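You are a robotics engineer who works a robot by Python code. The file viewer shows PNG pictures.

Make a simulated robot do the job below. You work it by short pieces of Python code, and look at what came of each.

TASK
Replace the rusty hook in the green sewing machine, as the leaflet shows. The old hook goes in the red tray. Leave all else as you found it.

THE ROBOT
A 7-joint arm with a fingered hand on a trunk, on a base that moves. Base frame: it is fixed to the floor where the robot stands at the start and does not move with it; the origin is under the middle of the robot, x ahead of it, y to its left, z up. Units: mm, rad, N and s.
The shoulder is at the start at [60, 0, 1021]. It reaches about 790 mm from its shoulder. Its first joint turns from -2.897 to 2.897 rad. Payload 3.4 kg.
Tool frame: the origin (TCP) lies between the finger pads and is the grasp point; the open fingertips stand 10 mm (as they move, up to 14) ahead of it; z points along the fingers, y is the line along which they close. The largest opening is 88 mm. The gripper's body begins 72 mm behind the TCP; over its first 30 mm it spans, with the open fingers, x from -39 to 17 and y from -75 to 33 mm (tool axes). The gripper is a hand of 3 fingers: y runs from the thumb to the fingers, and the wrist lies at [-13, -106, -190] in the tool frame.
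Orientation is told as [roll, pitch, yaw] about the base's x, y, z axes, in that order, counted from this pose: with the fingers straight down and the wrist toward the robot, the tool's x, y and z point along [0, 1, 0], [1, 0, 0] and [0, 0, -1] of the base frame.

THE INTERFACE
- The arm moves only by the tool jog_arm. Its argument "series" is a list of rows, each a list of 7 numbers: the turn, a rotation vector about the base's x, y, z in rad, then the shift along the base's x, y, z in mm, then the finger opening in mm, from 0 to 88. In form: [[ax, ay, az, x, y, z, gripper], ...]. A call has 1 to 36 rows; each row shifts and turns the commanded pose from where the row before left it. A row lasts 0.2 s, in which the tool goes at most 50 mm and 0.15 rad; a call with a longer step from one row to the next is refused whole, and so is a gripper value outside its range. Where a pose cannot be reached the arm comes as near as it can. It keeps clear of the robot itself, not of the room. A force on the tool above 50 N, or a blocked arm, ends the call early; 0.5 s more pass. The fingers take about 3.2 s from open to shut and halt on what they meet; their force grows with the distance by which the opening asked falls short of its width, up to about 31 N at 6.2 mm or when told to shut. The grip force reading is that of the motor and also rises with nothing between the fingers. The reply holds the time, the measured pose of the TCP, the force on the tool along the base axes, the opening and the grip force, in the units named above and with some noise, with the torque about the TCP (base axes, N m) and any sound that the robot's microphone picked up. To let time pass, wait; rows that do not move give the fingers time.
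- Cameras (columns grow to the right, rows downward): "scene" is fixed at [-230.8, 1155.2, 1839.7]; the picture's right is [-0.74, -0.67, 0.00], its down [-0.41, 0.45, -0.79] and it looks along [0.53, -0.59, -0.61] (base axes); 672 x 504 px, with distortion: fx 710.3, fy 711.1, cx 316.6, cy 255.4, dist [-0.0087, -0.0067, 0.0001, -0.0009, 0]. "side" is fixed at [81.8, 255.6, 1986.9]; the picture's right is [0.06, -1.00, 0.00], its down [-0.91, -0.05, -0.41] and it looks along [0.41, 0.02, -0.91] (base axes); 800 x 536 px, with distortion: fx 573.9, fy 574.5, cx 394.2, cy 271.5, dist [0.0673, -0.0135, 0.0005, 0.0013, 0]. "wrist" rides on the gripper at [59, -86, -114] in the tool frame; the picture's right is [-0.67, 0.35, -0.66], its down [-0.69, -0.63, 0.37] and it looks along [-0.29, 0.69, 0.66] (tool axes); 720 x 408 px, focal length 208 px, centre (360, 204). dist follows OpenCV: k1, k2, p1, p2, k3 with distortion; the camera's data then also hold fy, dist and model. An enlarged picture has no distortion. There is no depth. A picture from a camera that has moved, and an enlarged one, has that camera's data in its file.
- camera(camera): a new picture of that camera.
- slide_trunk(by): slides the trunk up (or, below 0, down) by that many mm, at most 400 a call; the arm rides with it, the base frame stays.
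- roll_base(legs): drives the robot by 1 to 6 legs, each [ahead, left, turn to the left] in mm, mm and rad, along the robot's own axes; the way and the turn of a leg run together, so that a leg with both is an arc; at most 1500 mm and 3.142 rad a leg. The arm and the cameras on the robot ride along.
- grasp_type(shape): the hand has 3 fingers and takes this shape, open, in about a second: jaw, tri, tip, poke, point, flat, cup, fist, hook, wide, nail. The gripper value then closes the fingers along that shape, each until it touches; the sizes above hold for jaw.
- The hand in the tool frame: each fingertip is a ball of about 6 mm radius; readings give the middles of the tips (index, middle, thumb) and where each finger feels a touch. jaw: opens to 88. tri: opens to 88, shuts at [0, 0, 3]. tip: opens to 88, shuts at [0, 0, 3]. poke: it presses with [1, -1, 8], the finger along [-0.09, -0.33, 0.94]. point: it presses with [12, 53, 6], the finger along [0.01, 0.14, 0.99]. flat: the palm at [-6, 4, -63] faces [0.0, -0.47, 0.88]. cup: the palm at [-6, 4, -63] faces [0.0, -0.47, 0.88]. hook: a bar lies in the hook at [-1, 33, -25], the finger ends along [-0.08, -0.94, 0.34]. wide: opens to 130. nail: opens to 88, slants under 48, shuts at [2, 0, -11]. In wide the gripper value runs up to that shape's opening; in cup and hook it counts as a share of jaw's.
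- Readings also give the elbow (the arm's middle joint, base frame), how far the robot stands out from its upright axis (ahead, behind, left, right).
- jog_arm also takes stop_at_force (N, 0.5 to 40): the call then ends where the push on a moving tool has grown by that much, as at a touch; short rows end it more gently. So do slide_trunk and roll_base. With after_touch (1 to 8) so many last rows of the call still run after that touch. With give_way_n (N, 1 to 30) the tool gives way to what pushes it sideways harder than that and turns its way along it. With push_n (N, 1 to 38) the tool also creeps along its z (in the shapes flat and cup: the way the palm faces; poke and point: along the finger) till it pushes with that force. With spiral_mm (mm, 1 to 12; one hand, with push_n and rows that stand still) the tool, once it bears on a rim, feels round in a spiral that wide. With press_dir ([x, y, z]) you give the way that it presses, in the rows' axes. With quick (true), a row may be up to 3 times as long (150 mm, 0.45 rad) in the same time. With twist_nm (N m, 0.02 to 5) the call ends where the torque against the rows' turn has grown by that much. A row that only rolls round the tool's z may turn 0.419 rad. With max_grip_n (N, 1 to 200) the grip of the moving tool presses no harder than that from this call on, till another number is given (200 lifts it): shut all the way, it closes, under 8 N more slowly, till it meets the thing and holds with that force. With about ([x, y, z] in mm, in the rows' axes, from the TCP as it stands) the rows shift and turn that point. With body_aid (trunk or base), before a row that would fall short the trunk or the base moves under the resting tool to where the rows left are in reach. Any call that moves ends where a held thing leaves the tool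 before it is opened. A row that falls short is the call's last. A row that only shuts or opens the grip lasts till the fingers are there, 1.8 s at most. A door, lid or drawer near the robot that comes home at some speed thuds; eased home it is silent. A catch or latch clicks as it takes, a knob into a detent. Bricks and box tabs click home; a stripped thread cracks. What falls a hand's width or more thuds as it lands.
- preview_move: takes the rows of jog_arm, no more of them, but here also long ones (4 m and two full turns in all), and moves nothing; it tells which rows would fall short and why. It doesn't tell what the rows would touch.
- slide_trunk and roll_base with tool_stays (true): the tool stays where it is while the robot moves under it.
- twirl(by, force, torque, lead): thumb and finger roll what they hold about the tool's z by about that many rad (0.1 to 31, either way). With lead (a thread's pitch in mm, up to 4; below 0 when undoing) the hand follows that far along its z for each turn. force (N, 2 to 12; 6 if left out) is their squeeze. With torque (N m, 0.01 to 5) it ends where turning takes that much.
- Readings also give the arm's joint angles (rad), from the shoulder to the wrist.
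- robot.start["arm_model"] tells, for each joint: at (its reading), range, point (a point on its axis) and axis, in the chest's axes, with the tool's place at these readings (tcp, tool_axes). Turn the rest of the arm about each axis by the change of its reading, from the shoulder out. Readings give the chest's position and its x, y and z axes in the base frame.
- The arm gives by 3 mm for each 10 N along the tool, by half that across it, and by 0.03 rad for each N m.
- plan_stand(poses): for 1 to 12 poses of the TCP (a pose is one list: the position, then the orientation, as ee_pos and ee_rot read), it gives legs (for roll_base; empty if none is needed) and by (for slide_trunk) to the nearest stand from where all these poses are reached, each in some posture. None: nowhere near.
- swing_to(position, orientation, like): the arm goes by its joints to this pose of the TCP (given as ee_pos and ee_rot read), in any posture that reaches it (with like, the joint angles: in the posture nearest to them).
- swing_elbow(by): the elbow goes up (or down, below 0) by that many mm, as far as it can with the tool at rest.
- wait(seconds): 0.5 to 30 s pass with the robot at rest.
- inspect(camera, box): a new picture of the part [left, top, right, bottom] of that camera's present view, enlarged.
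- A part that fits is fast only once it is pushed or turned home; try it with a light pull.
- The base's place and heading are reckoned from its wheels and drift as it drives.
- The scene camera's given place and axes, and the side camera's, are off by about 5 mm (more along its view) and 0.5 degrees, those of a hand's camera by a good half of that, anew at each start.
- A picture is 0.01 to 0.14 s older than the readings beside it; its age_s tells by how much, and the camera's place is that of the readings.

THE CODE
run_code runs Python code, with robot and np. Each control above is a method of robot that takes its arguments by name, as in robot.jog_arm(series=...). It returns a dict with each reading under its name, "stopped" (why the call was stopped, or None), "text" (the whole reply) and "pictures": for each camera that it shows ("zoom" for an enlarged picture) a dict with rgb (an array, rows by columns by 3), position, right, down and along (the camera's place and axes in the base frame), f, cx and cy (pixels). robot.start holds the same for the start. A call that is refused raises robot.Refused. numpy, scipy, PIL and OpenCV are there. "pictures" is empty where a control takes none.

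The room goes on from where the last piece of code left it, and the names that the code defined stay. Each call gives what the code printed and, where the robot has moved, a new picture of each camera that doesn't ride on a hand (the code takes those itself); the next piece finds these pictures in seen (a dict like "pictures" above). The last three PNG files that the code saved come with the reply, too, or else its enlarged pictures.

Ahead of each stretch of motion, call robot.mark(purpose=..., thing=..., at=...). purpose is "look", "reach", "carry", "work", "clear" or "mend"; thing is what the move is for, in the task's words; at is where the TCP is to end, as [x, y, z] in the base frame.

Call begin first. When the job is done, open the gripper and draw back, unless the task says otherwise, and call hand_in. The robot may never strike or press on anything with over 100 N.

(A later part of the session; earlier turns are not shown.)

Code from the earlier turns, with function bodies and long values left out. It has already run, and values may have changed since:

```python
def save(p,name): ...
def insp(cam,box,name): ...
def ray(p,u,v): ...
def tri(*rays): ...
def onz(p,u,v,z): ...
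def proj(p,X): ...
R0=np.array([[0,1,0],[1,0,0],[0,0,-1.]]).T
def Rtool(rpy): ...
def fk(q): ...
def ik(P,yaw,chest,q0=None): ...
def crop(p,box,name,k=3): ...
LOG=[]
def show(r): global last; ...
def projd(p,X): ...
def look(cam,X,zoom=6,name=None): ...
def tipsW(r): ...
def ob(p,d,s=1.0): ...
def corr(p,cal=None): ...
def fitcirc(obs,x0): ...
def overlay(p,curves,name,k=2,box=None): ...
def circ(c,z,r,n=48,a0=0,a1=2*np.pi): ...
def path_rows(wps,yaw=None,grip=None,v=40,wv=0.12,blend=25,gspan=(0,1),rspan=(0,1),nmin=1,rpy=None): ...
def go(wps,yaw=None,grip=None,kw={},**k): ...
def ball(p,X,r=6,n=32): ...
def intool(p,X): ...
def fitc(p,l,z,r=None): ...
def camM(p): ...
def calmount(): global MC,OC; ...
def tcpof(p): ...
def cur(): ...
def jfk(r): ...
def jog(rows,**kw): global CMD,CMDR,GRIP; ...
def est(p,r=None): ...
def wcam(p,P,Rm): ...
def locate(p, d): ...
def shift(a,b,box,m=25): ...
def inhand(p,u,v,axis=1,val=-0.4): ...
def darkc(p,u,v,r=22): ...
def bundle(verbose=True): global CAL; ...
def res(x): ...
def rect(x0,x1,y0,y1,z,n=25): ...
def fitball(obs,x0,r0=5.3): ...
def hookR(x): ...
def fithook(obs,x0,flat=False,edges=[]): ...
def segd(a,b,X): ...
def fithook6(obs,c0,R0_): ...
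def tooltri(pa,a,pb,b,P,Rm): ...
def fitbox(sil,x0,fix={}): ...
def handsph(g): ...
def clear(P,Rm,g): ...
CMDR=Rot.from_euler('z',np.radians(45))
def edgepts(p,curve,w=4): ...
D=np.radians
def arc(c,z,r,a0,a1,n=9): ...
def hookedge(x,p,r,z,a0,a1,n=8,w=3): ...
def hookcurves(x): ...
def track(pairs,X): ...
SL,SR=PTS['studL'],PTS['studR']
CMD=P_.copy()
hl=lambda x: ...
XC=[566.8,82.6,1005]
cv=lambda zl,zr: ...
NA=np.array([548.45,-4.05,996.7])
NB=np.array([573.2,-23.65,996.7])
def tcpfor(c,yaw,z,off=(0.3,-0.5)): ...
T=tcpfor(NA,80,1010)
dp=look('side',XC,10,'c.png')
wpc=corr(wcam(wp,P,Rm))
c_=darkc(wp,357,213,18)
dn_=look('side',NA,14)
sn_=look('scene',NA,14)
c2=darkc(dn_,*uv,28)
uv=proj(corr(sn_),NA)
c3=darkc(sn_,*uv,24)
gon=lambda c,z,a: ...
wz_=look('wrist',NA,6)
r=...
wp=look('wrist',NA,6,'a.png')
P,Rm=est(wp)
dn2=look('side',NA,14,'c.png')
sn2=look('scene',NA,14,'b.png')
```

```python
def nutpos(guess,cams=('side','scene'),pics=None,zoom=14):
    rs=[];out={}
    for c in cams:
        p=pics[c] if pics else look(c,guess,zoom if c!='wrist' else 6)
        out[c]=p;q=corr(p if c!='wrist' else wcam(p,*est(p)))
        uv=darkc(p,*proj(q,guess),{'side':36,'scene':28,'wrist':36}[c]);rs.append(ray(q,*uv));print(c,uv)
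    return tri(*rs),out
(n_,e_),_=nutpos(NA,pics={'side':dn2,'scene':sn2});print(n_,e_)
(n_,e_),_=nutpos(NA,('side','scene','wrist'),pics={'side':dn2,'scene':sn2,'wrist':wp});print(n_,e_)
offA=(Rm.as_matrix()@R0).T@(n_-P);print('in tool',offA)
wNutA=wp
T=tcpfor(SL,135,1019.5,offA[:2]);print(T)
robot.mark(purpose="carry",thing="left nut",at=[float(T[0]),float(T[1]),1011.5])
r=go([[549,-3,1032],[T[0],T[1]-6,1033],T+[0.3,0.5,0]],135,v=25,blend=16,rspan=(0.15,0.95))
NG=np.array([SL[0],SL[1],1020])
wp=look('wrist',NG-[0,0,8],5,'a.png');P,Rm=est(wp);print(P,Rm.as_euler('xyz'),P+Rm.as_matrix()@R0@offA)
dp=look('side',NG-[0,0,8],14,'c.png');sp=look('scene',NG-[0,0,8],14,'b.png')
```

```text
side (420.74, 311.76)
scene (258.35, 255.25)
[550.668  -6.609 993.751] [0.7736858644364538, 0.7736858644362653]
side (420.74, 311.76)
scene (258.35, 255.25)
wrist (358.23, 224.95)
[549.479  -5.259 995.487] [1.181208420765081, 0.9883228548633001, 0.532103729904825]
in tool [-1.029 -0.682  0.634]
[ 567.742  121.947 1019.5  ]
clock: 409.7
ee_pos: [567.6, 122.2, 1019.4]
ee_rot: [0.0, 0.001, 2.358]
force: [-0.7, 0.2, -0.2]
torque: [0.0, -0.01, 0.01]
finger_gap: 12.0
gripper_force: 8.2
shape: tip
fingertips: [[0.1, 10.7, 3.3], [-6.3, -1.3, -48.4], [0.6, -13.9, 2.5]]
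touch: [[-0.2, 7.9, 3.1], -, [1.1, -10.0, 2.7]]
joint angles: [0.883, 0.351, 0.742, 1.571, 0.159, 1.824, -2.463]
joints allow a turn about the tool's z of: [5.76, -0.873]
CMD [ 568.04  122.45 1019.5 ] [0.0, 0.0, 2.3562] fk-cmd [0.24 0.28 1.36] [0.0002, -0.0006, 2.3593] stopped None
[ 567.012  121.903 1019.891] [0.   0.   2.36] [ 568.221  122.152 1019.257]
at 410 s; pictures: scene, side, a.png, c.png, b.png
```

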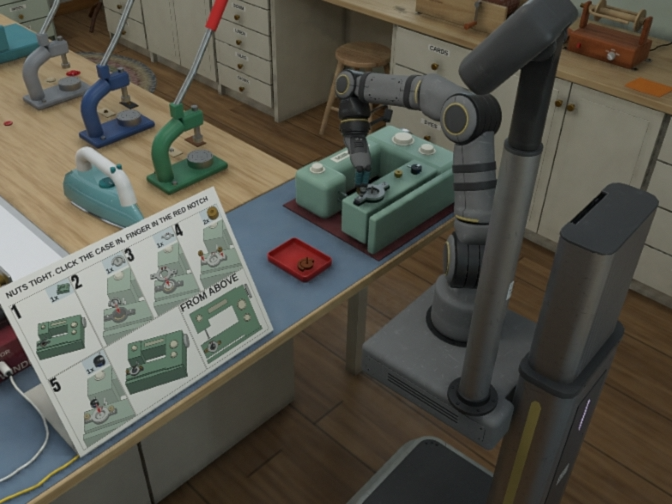

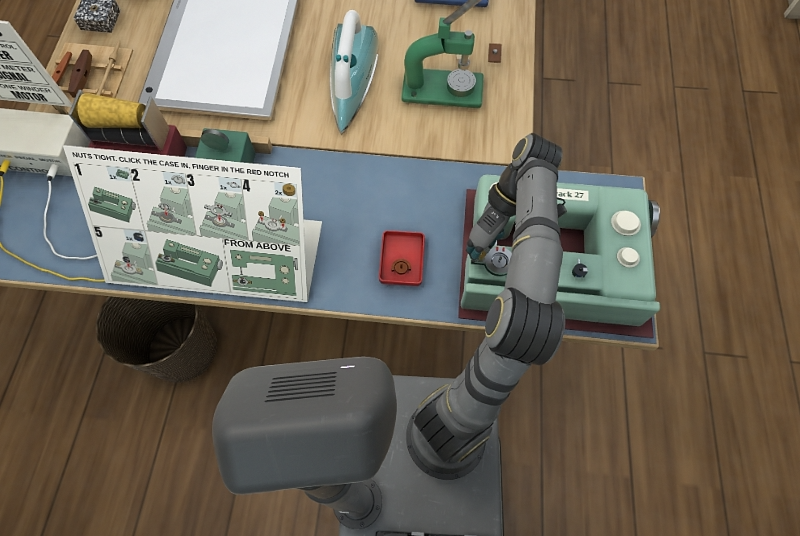

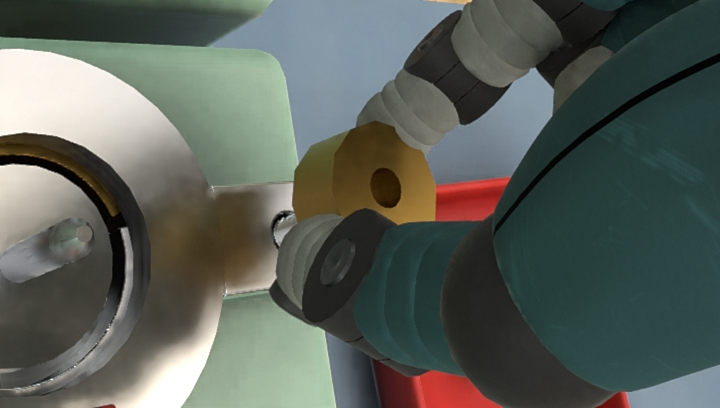

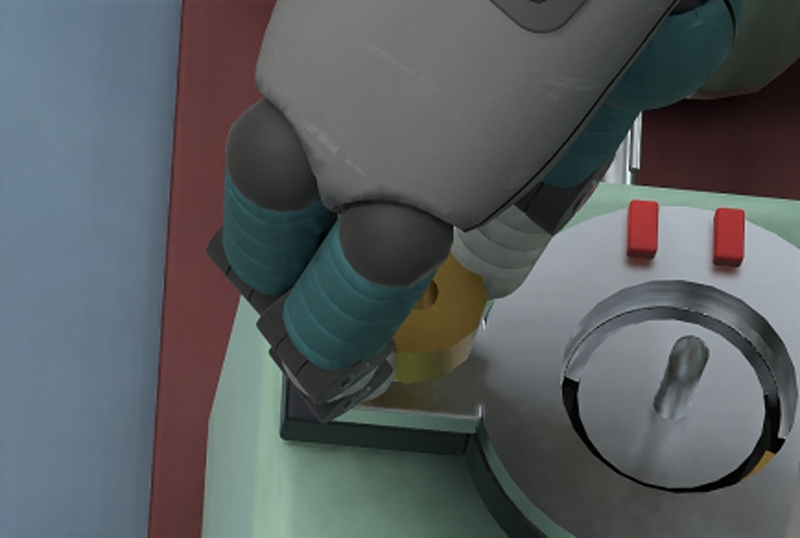

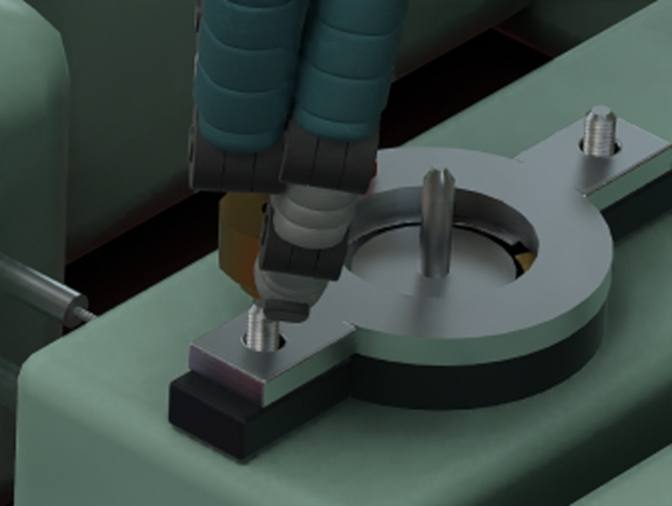

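```python
rA=LOG[-2]
PA,RmA=est(wNutA,rA)
n_,e_=tri(ray(corr(dn2),420.74,311.76),ray(corr(sn2),272.5,244.7));print(n_,e_)
print(tri(ray(corr(dn2),420.74,311.76),ray(corr(sn2),272.5,244.7),ray(corr(wcam(wNutA,PA,RmA)),358.23,224.95)))
offA=(RmA.as_matrix()@R0).T@(n_-PA);print('in tool',offA)
print('inhand then',inhand(wNutA,358.23,224.95,2,-0.6),inhand(wNutA,358.23,224.95,1,-0.5))
c_=darkc(wp,385,188,26);print(c_,'now',inhand(wp,385,187.5,2,-0.6),inhand(wp,385,187.5,1,-0.5))
def nutcurves(c,ztop):
    return [circ(c,ztop,9.4,36),circ(c,ztop,2.9,18),circ(c,ztop-9,9.4,36),circ(c,ztop-13,6,24),circ(c,1002.9,1.5,10),circ(c,996.5,2.5,14)]
overlay(dp,nutcurves(SL,1020.5),'c.png',3,(250,180,650,480));overlay(sp,nutcurves(SL,1020.5),'b.png',3,(120,120,480,420));overlay(wcam(wp,P,Rm),nutcurves(SL,1020.5)+[circ([566.8,82.1],1010.6,1.3,10)],'a.png',2)
```

```text
[548.287  -5.818 997.423] [0.13420813241869298, 0.13420813241866883]
(array([548.336,  -5.91 , 997.284]), [0.10991653085626675, 0.17795601702212027, 0.07631072504588238])
in tool [ 0.119 -1.305 -1.309]
inhand then [-0.171 -1.047 -0.6  ] [-0.574 -0.5    0.143]
(385.28, 187.23) now [ 0.424 -1.269 -0.6  ] [-0.139 -0.5    0.447]
at 410 s; pictures: c.png, b.png, a.png
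```

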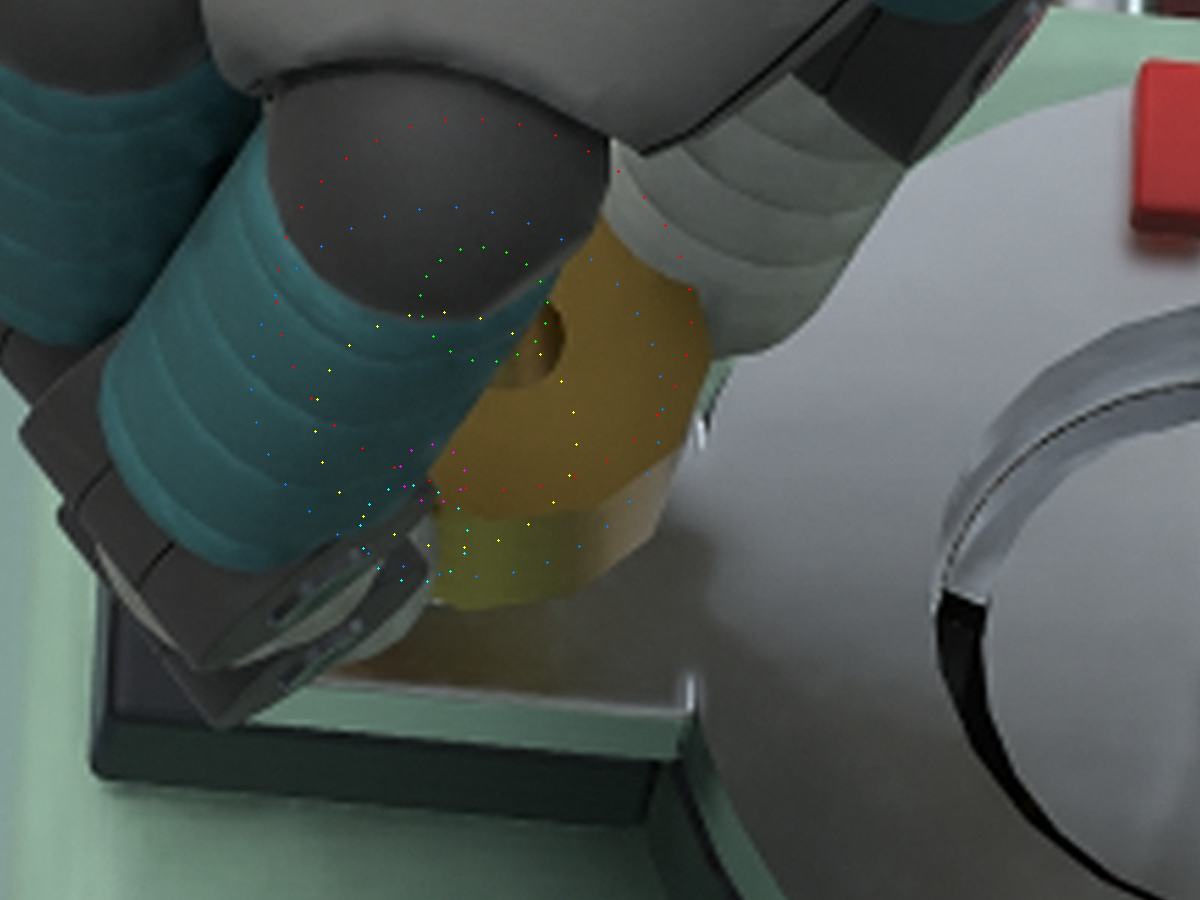

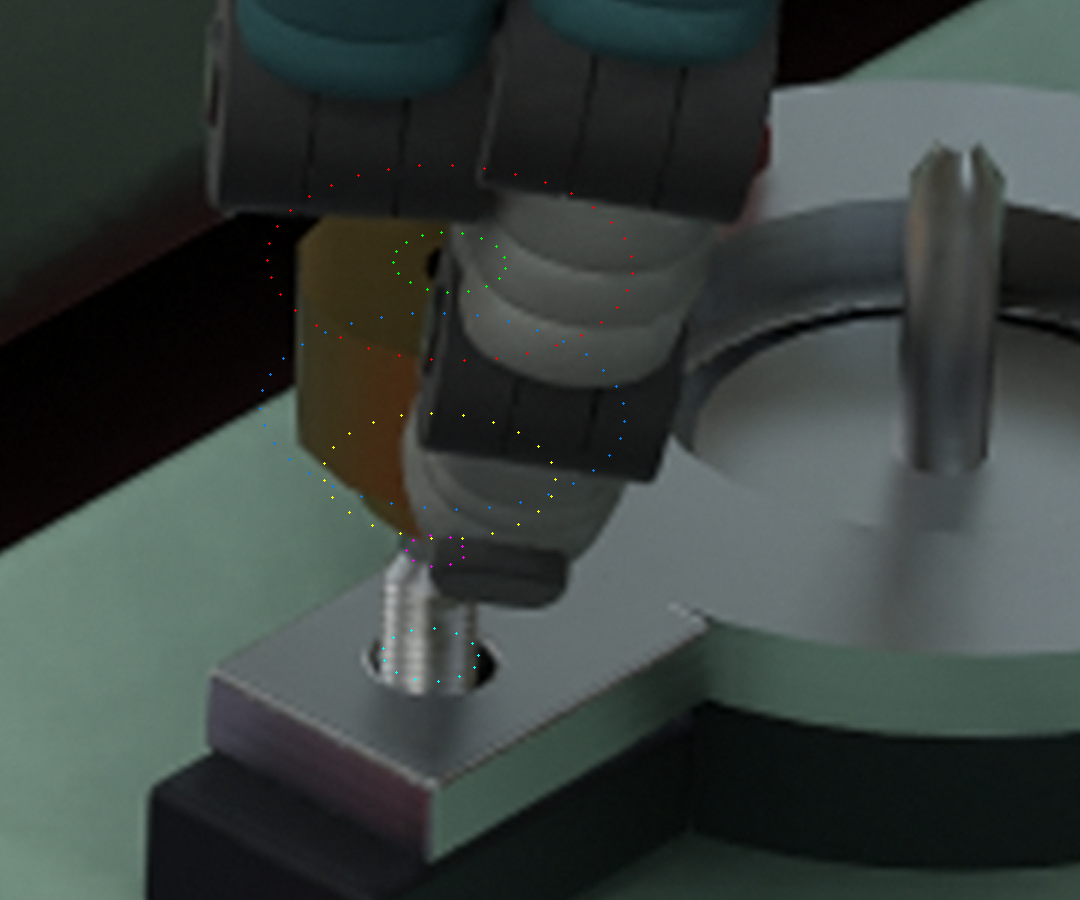

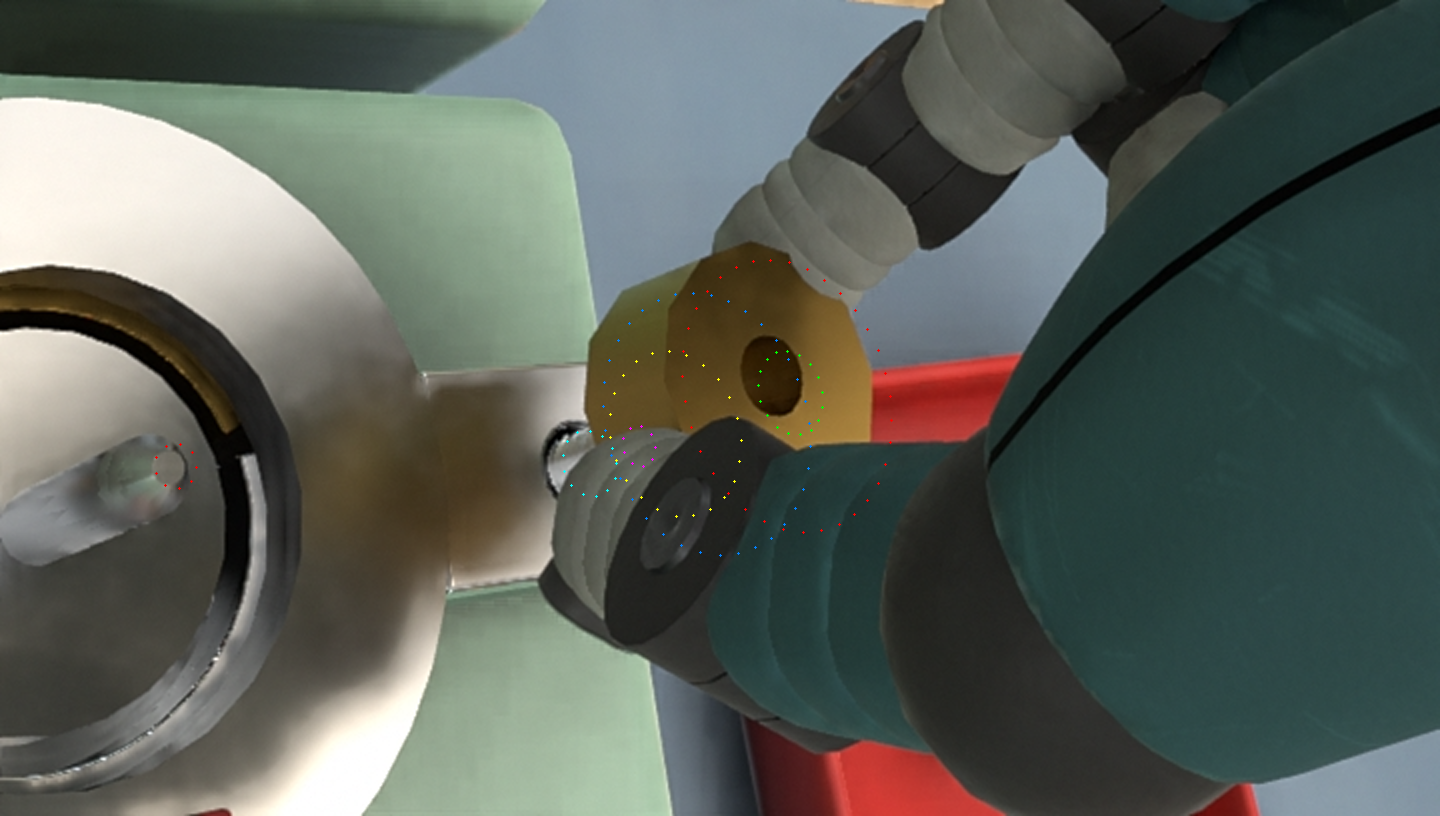

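```python
n_,e_=tri(ray(corr(dp),418.3,291),ray(corr(sp),279.7,208.7),ray(corr(wcam(wp,P,Rm)),385.3,187.2));print(n_,e_,tri(ray(corr(dp),418.3,291),ray(corr(sp),279.7,208.7)))
offA=(Rm.as_matrix()@R0).T@(n_-P);print('in tool',offA)
SLx=np.array([568.95,122.35,1002.9])
d_=SLx-n_;print(d_)
r=jog([[0,0,0,d_[0]*0.6,d_[1]*0.6,-1.5,5],[0,0,0,d_[0]*0.4,d_[1]*0.4,-2,5]],stop_at_force=3)
wp2=look('wrist',NG-[0,0,8],5);P,Rm=est(wp2);print(P,Rm.as_euler('xyz'),P+Rm.as_matrix()@R0@offA)
dp2=look('side',NG-[0,0,8],14);sp2=look('scene',NG-[0,0,8],14)
mv=track([(dp,dp2,(290,200,470,340)),(sp,sp2,(200,100,370,260))],n_);print(mv,n_+mv)
zt=(n_+mv)[2]
overlay(dp2,nutcurves(SLx,zt),'c.png',3,(250,180,650,480));overlay(sp2,nutcurves(SLx,zt),'b.png',3,(120,120,480,420));overlay(wcam(wp2,P,Rm),nutcurves(SLx,zt)+[circ([566.8,82.1],1010.3,1.3,10)],'a.png',2)
```

```text
[ 567.664  121.084 1020.284] [0.026304552141911783, 0.1486827114859772, 0.15366263779960768] (array([ 567.705,  121.14 , 1020.338]), [0.07281511030614296, 0.07281511030609285])
in tool [ 0.121 -1.039 -0.392]
[  1.286   1.266 -17.384]
clock: 410.5
ee_pos: [567.0, 124.2, 1016.7]
ee_rot: [0.001, -0.001, 2.356]
force: [-0.1, 0.0, -0.3]
torque: [0.0, 0.01, 0.02]
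finger_gap: 12.0
gripper_force: 8.0
shape: tip
fingertips: [[0.1, 10.7, 3.3], [-6.3, -1.3, -48.4], [0.6, -13.9, 2.5]]
touch: [[0.5, 8.0, 2.7], -, [0.9, -10.0, 3.0]]
joint angles: [0.88, 0.356, 0.742, 1.578, 0.159, 1.813, -2.459]
joints allow a turn about the tool's z of: [5.76, -0.873]
CMD [ 569.33  123.71 1016.  ] [0.0, 0.0, 2.3562] fk-cmd [-0.41  0.38  1.27] [0.0006, -0.0025, 2.3566] stopped None
[ 567.575  123.954 1017.053] [ 0.002 -0.002  2.357] [ 568.226  123.133 1017.444]
[-12.75    6.375] 0.986
[-9.625 20.125] 0.819
[ 0.647  1.283 -3.357] [ 568.311  122.367 1016.927]
at 410 s; pictures: scene, side, c.png, b.png, a.png
```

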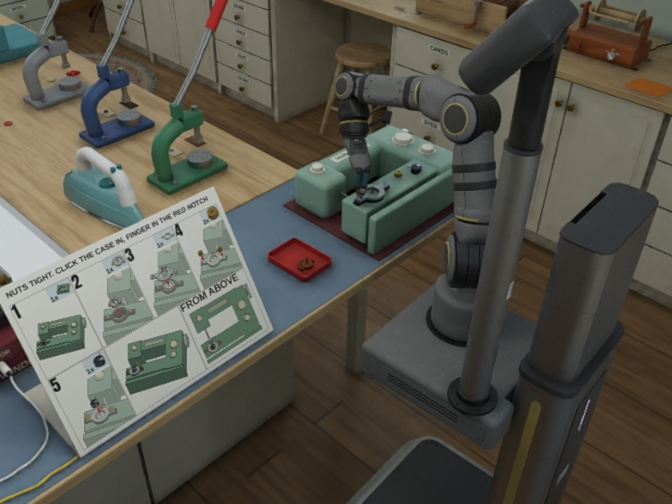

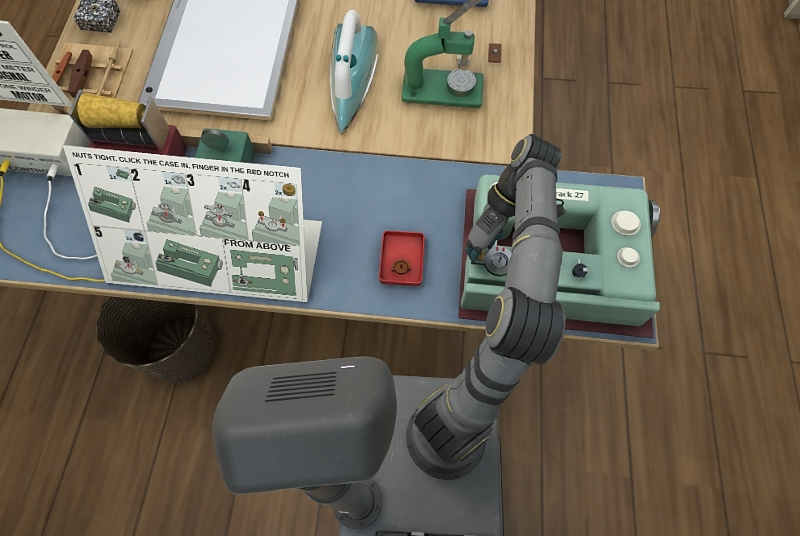

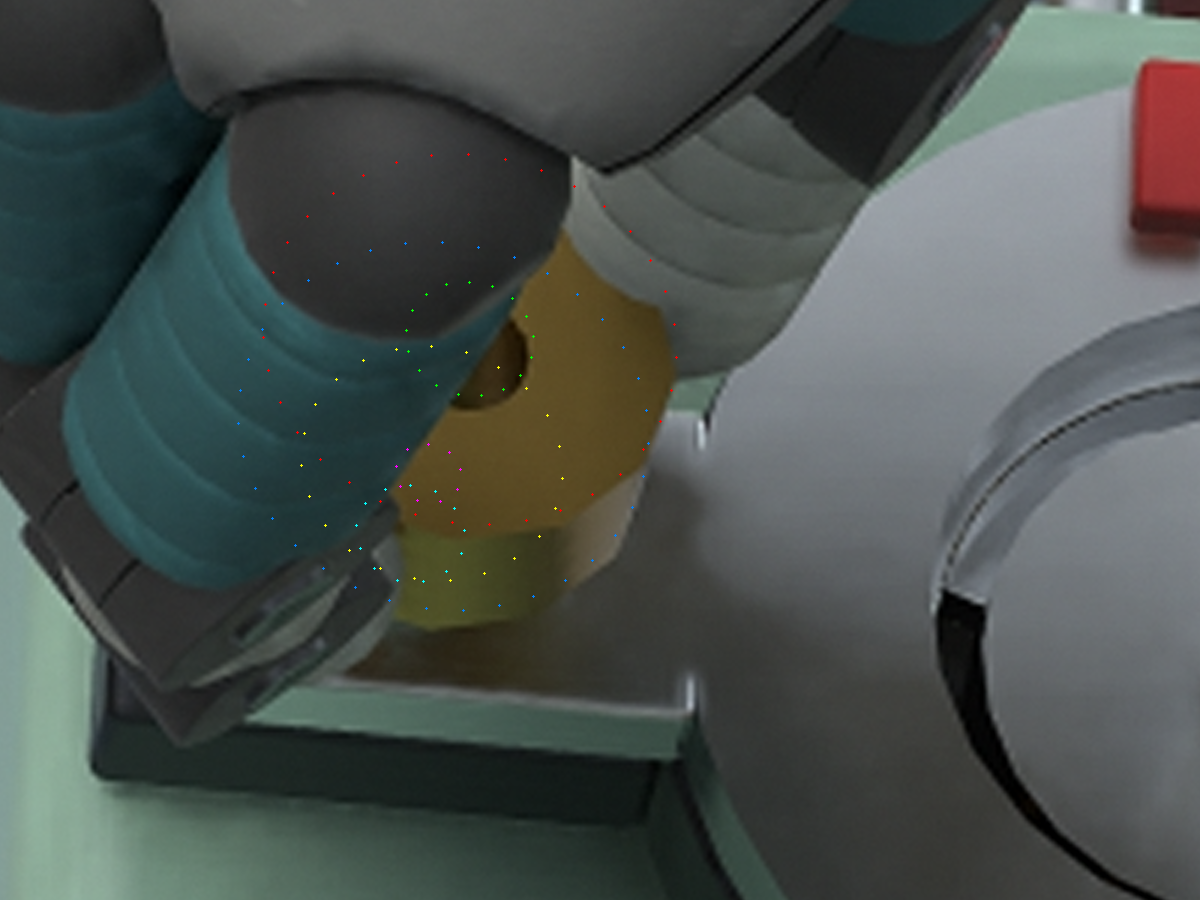

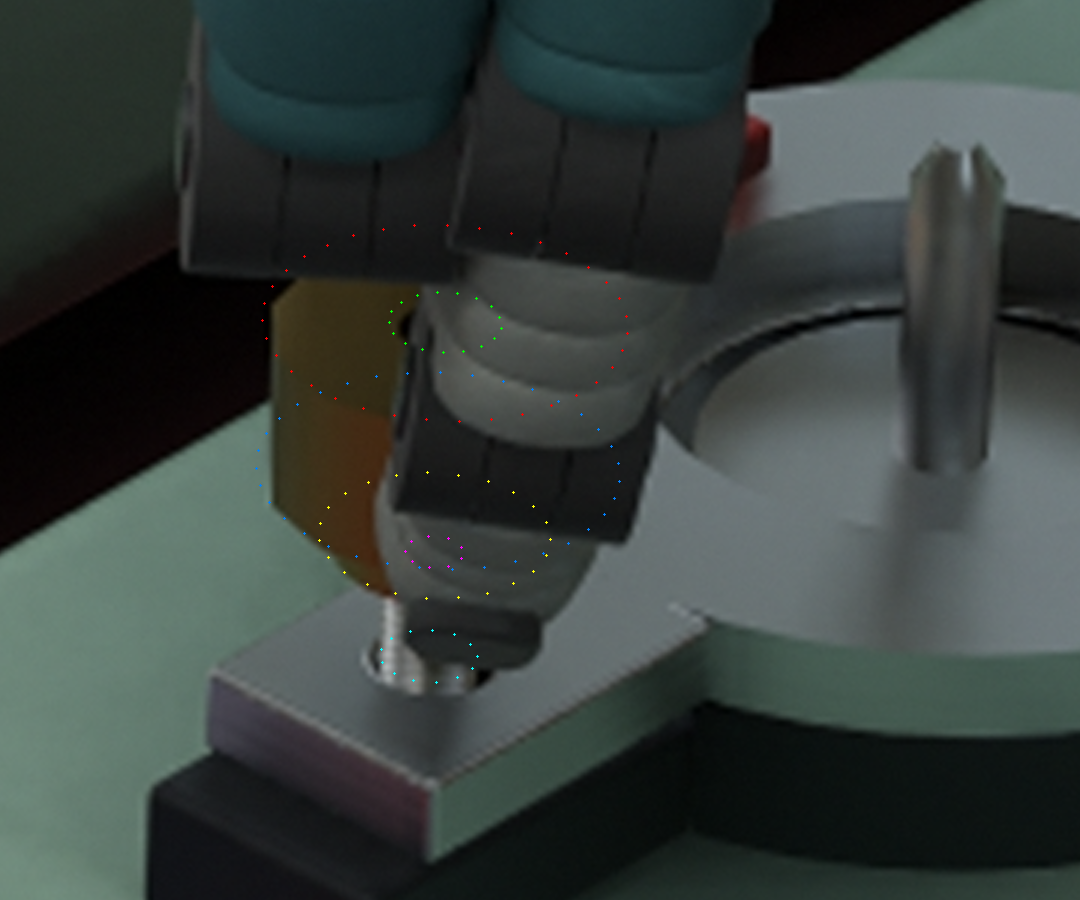

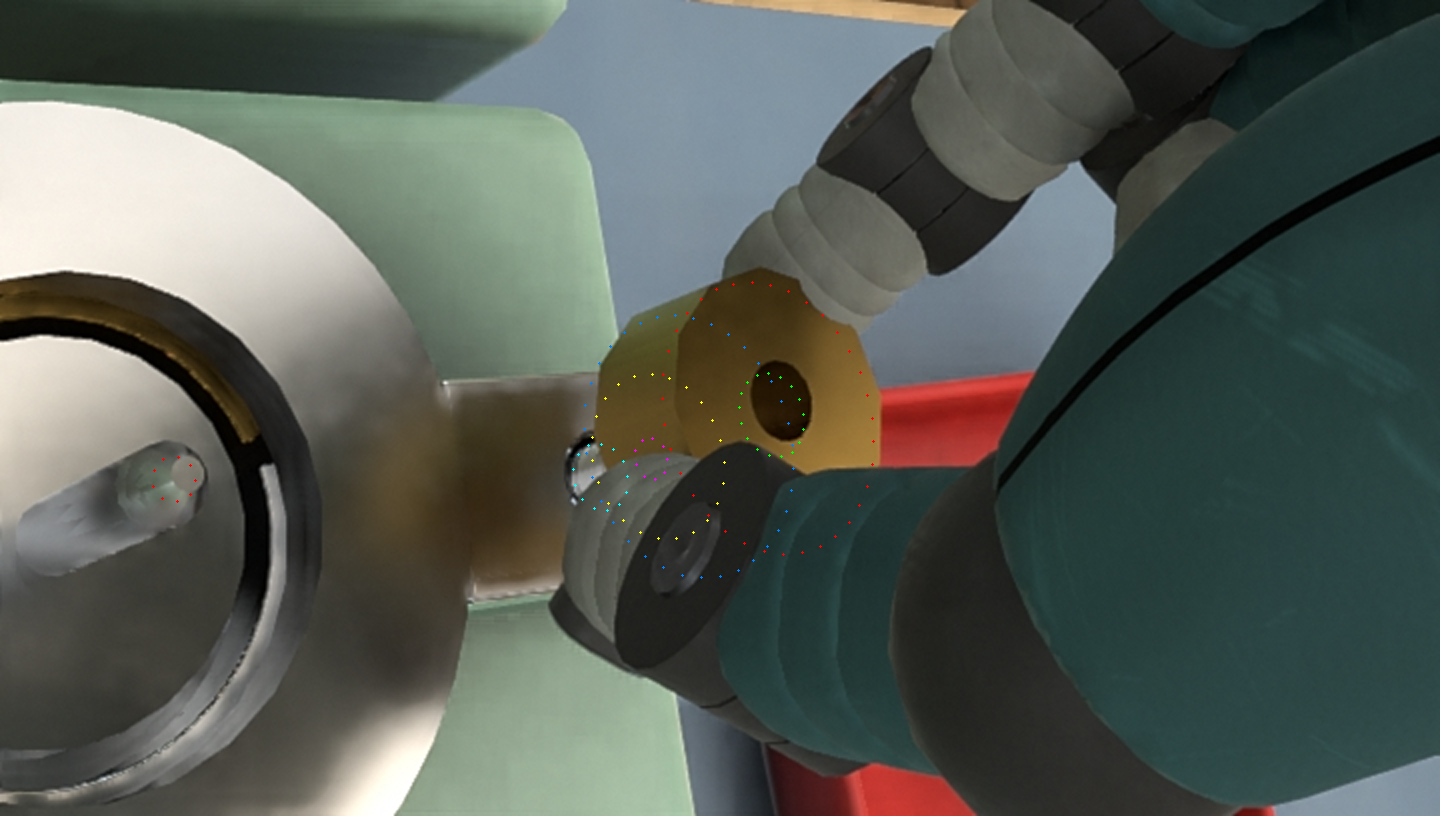

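```python
r=jog([[0,0,0,0.7,0,-0.7,5]]+[[0,0,0,0,0,-1.0,5]]*6,stop_at_force=2.5)
wp3=look('wrist',NG-[0,0,8],5);P,Rm=est(wp3);print(P,Rm.as_euler('xyz'),P+Rm.as_matrix()@R0@offA)
dp3=look('side',NG-[0,0,8],14);sp3=look('scene',NG-[0,0,8],14)
n2=n_+mv
mv=track([(dp2,dp3,(280,205,460,345)),(sp2,sp3,(200,120,350,260))],n2);print(mv,n2+mv)
zt=(n2+mv)[2]
overlay(dp3,nutcurves(SLx,zt),'c.png',3,(250,180,650,480));overlay(sp3,nutcurves(SLx,zt),'b.png',3,(120,120,480,420));overlay(wcam(wp3,P,Rm),nutcurves(SLx,zt)+[circ([566.8,82.1],1010.3,1.3,10)],'a.png',2)
```

```text
clock: 412.7
ee_pos: [568.4, 123.2, 1011.1]
ee_rot: [0.001, -0.001, 2.356]
force: [-0.3, 0.1, 1.6]
torque: [0.0, 0.01, -0.01]
finger_gap: 11.9
gripper_force: 8.3
shape: tip
fingertips: [[0.1, 10.7, 3.3], [-6.3, -1.3, -48.4], [0.6, -13.9, 2.5]]
touch: [[0.2, 8.4, 2.8], -, [1.5, -10.1, 3.2]]
joint angles: [0.876, 0.367, 0.738, 1.585, 0.152, 1.799, -2.461]
joints allow a turn about the tool's z of: [5.76, -0.873]
stopped in row 7: the force on the tool changed by as much as was asked; the commanded pose now lies on the row's line, as far along as the tool got
CMD [ 570.03  123.71 1009.3 ] [0.0, 0.0, 2.3562] fk-cmd [-0.46 -0.12  2.01] [0.002, -0.0038, 2.3567] stopped stopped in row 7: the force on the tool changed by as much as was asked; the commanded pose now lies on the row's line, as far along as the tool got
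[ 568.578  123.116 1011.142] [ 0.002 -0.002  2.356] [ 569.228  122.295 1011.533]
[-4.25 12.75] 0.976
[-6.5 29. ] 0.776
[ 1.035 -0.192 -5.87 ] [ 569.346  122.175 1011.057]
at 413 s; pictures: scene, side, c.png, b.png, a.png
```

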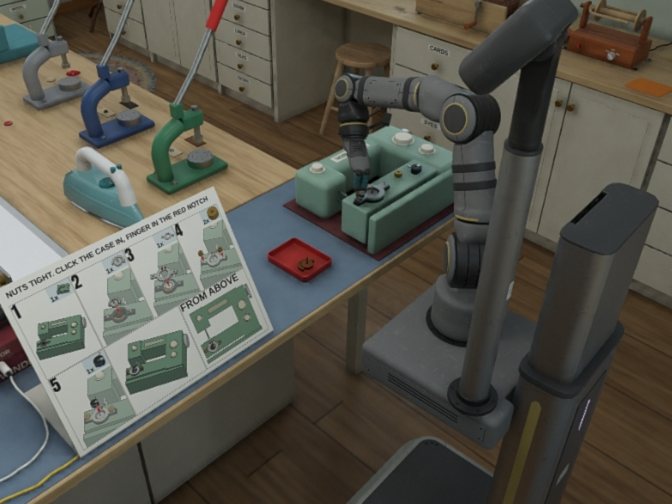

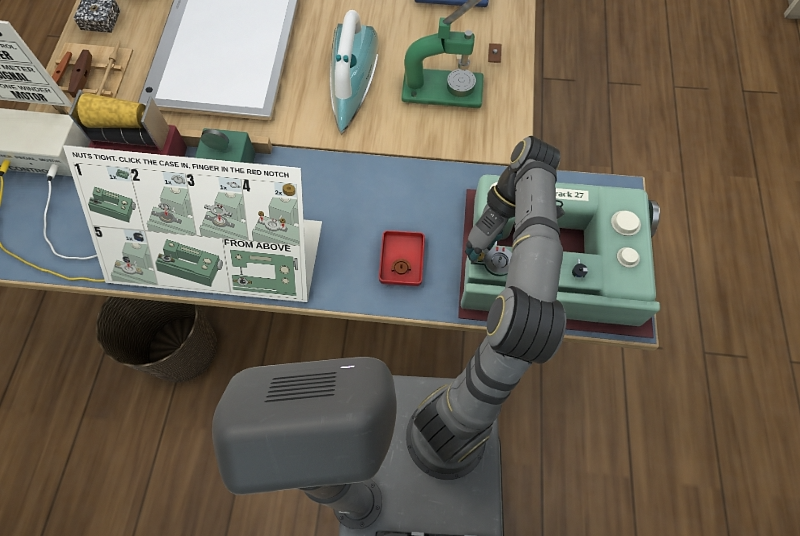

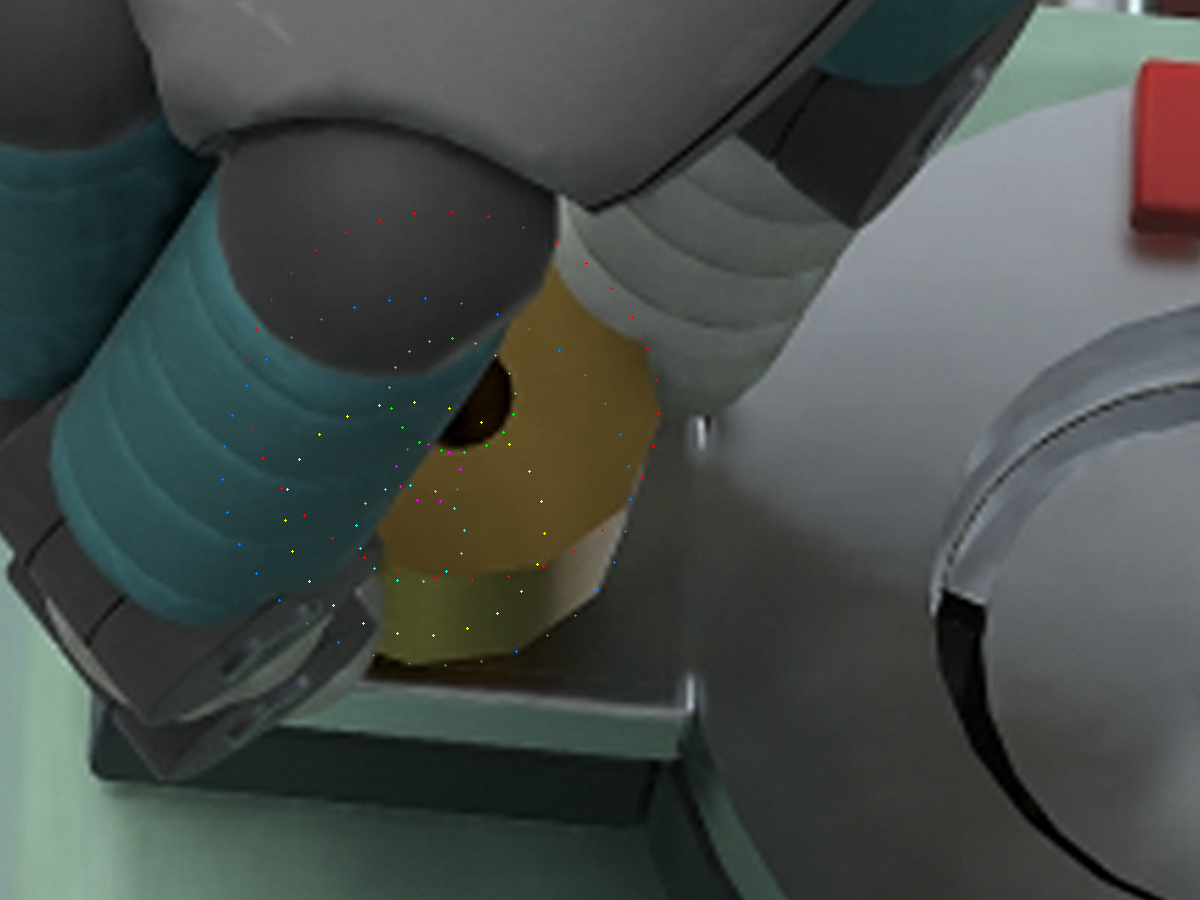

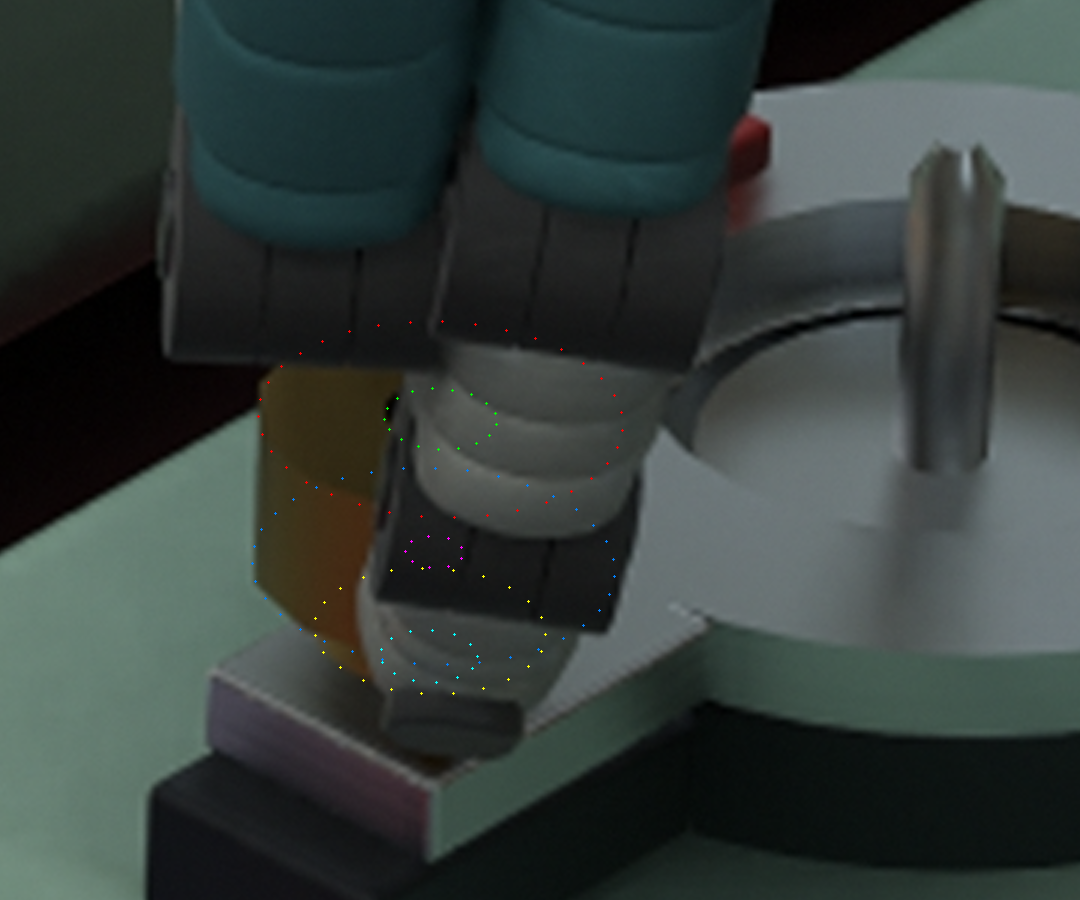

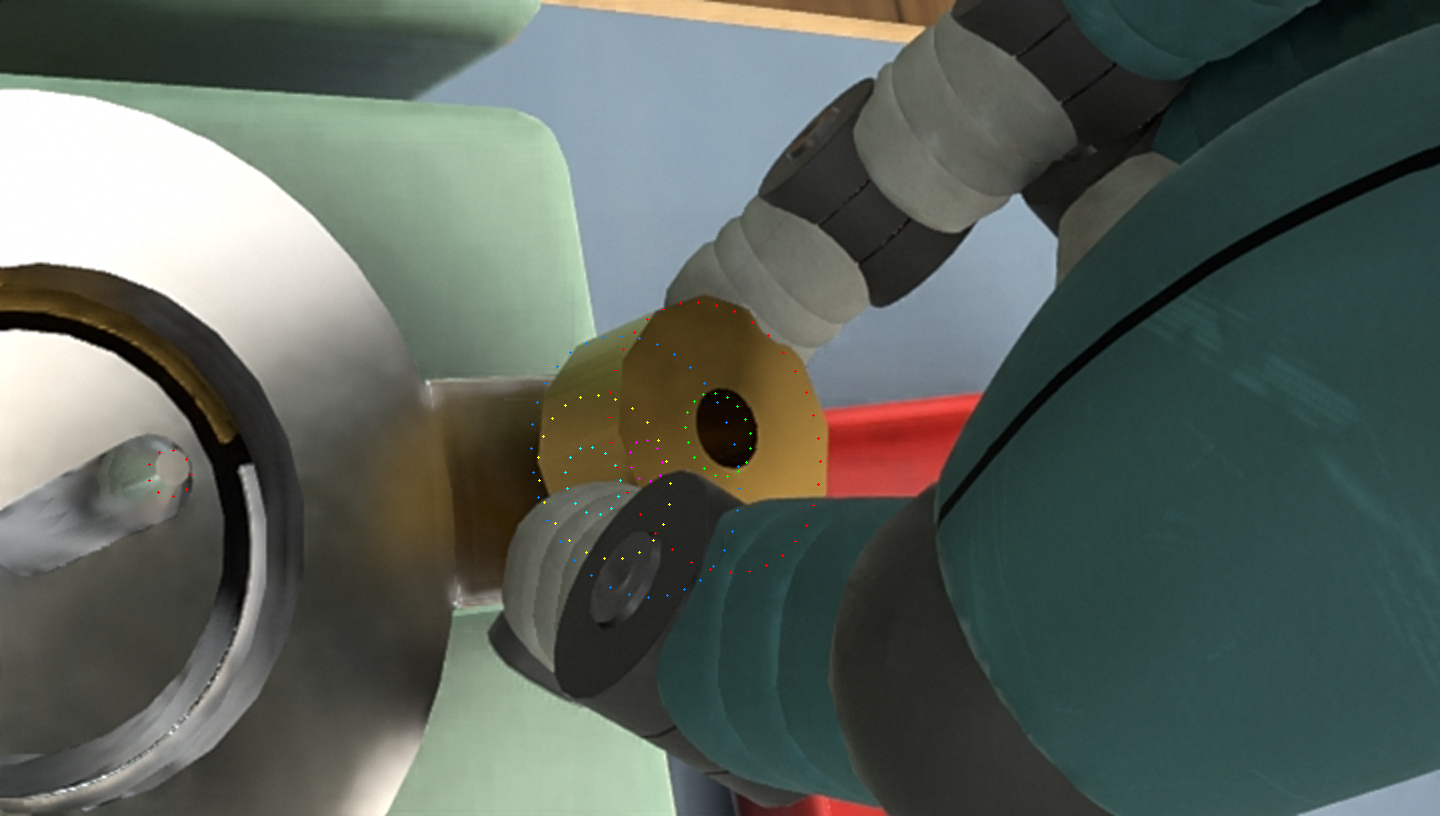

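```python
CMD[2]=1010.3
def yawnow(): return np.degrees(CMDR.as_euler('xyz')[2])
def stroke_rows(c,y1,z1,g,bias=(0.8,0.6),off=(0.15,-1.0),w=0.148):
    y0=yawnow();tot=abs(D(y1-y0));n=int(np.ceil(tot/w+1.0))
    wts=np.ones(n);wts[0]=wts[-1]=0.5;u=np.r_[0,np.cumsum(wts)]/wts.sum()
    f=lambda y,z:tcpfor(c,y,z,off)+[bias[0],bias[1],0]
    e0=CMD-f(y0,CMD[2])
    X=np.array([f(y0+(y1-y0)*t,CMD[2]+(z1-CMD[2])*t)+e0*max(0,1-3*t) for t in u])
    return [[0.,0.,float(D(y1-y0)*(u[i+1]-u[i])),*map(float,X[i+1]-X[i]),float(g)] for i in range(n)]
rows=stroke_rows(SLx,-15,1009.9,5);print(len(rows),np.abs(np.array(rows)[:,2]).max())
print(robot.preview_move(series=rows)['text'])
```

```text
19 0.14544410433286087
every row is in reach
fingertips at the last pose, as now bent (base frame): [[580.0, 121.0, 1008.0], [566.0, 116.0, 1060.0], [556.0, 127.0, 1008.0]]
at 413 s; pictures: scene, side
```

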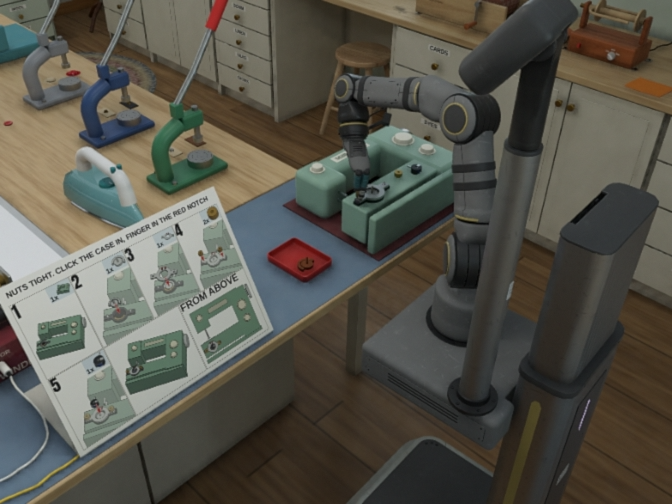

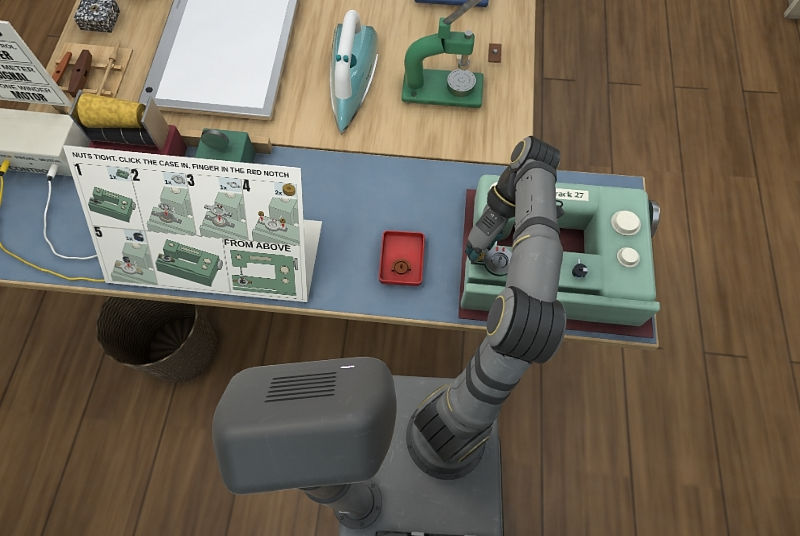

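```python
robot.mark(purpose="work",thing="left nut",at=[569.5,122.8,1008.6])
r=jog(rows,twist_nm=0.12)
wp4=look('wrist',NG-[0,0,8],5);P,Rm=est(wp4);print(P,Rm.as_euler('xyz'),P+Rm.as_matrix()@R0@offA)
dp4=look('side',NG-[0,0,8],14);sp4=look('scene',NG-[0,0,8],14)
zt=1011.2
overlay(dp4,nutcurves(SLx,zt),'c.png',3,(250,180,650,480));overlay(sp4,nutcurves(SLx,zt),'b.png',3,(120,120,480,420));overlay(wcam(wp4,P,Rm),nutcurves(SLx,zt)+[circ([566.8,82.1],1010.3,1.3,10)],'a.png',2)
```

```text
clock: 417.0
ee_pos: [567.8, 123.2, 1009.8]
ee_rot: [0.001, -0.001, -0.261]
force: [-0.2, -0.2, -0.4]
torque: [0.01, -0.02, 0.01]
finger_gap: 11.7
gripper_force: 8.0
shape: tip
fingertips: [[-0.3, 12.6, 4.6], [-6.3, -1.3, -48.4], [1.7, -13.1, 2.0]]
touch: [[0.2, 9.4, 4.0], -, [0.6, -8.9, 3.5]]
joint angles: [1.29, -0.82, 0.784, 2.389, 0.941, 0.883, -0.677]
joints allow a turn about the tool's z of: [3.142, -3.491]
CMD [ 570.68  122.55 1009.9 ] [0.0, 0.0, -0.2618] fk-cmd [-1.47 -1.24  1.78] [0.0002, -0.001, -0.2629] stopped None
[ 568.416  122.013 1010.686] [ 0.    -0.002 -0.262] [ 567.443  122.399 1011.077]
at 417 s; pictures: scene, side, c.png, b.png, a.png
```

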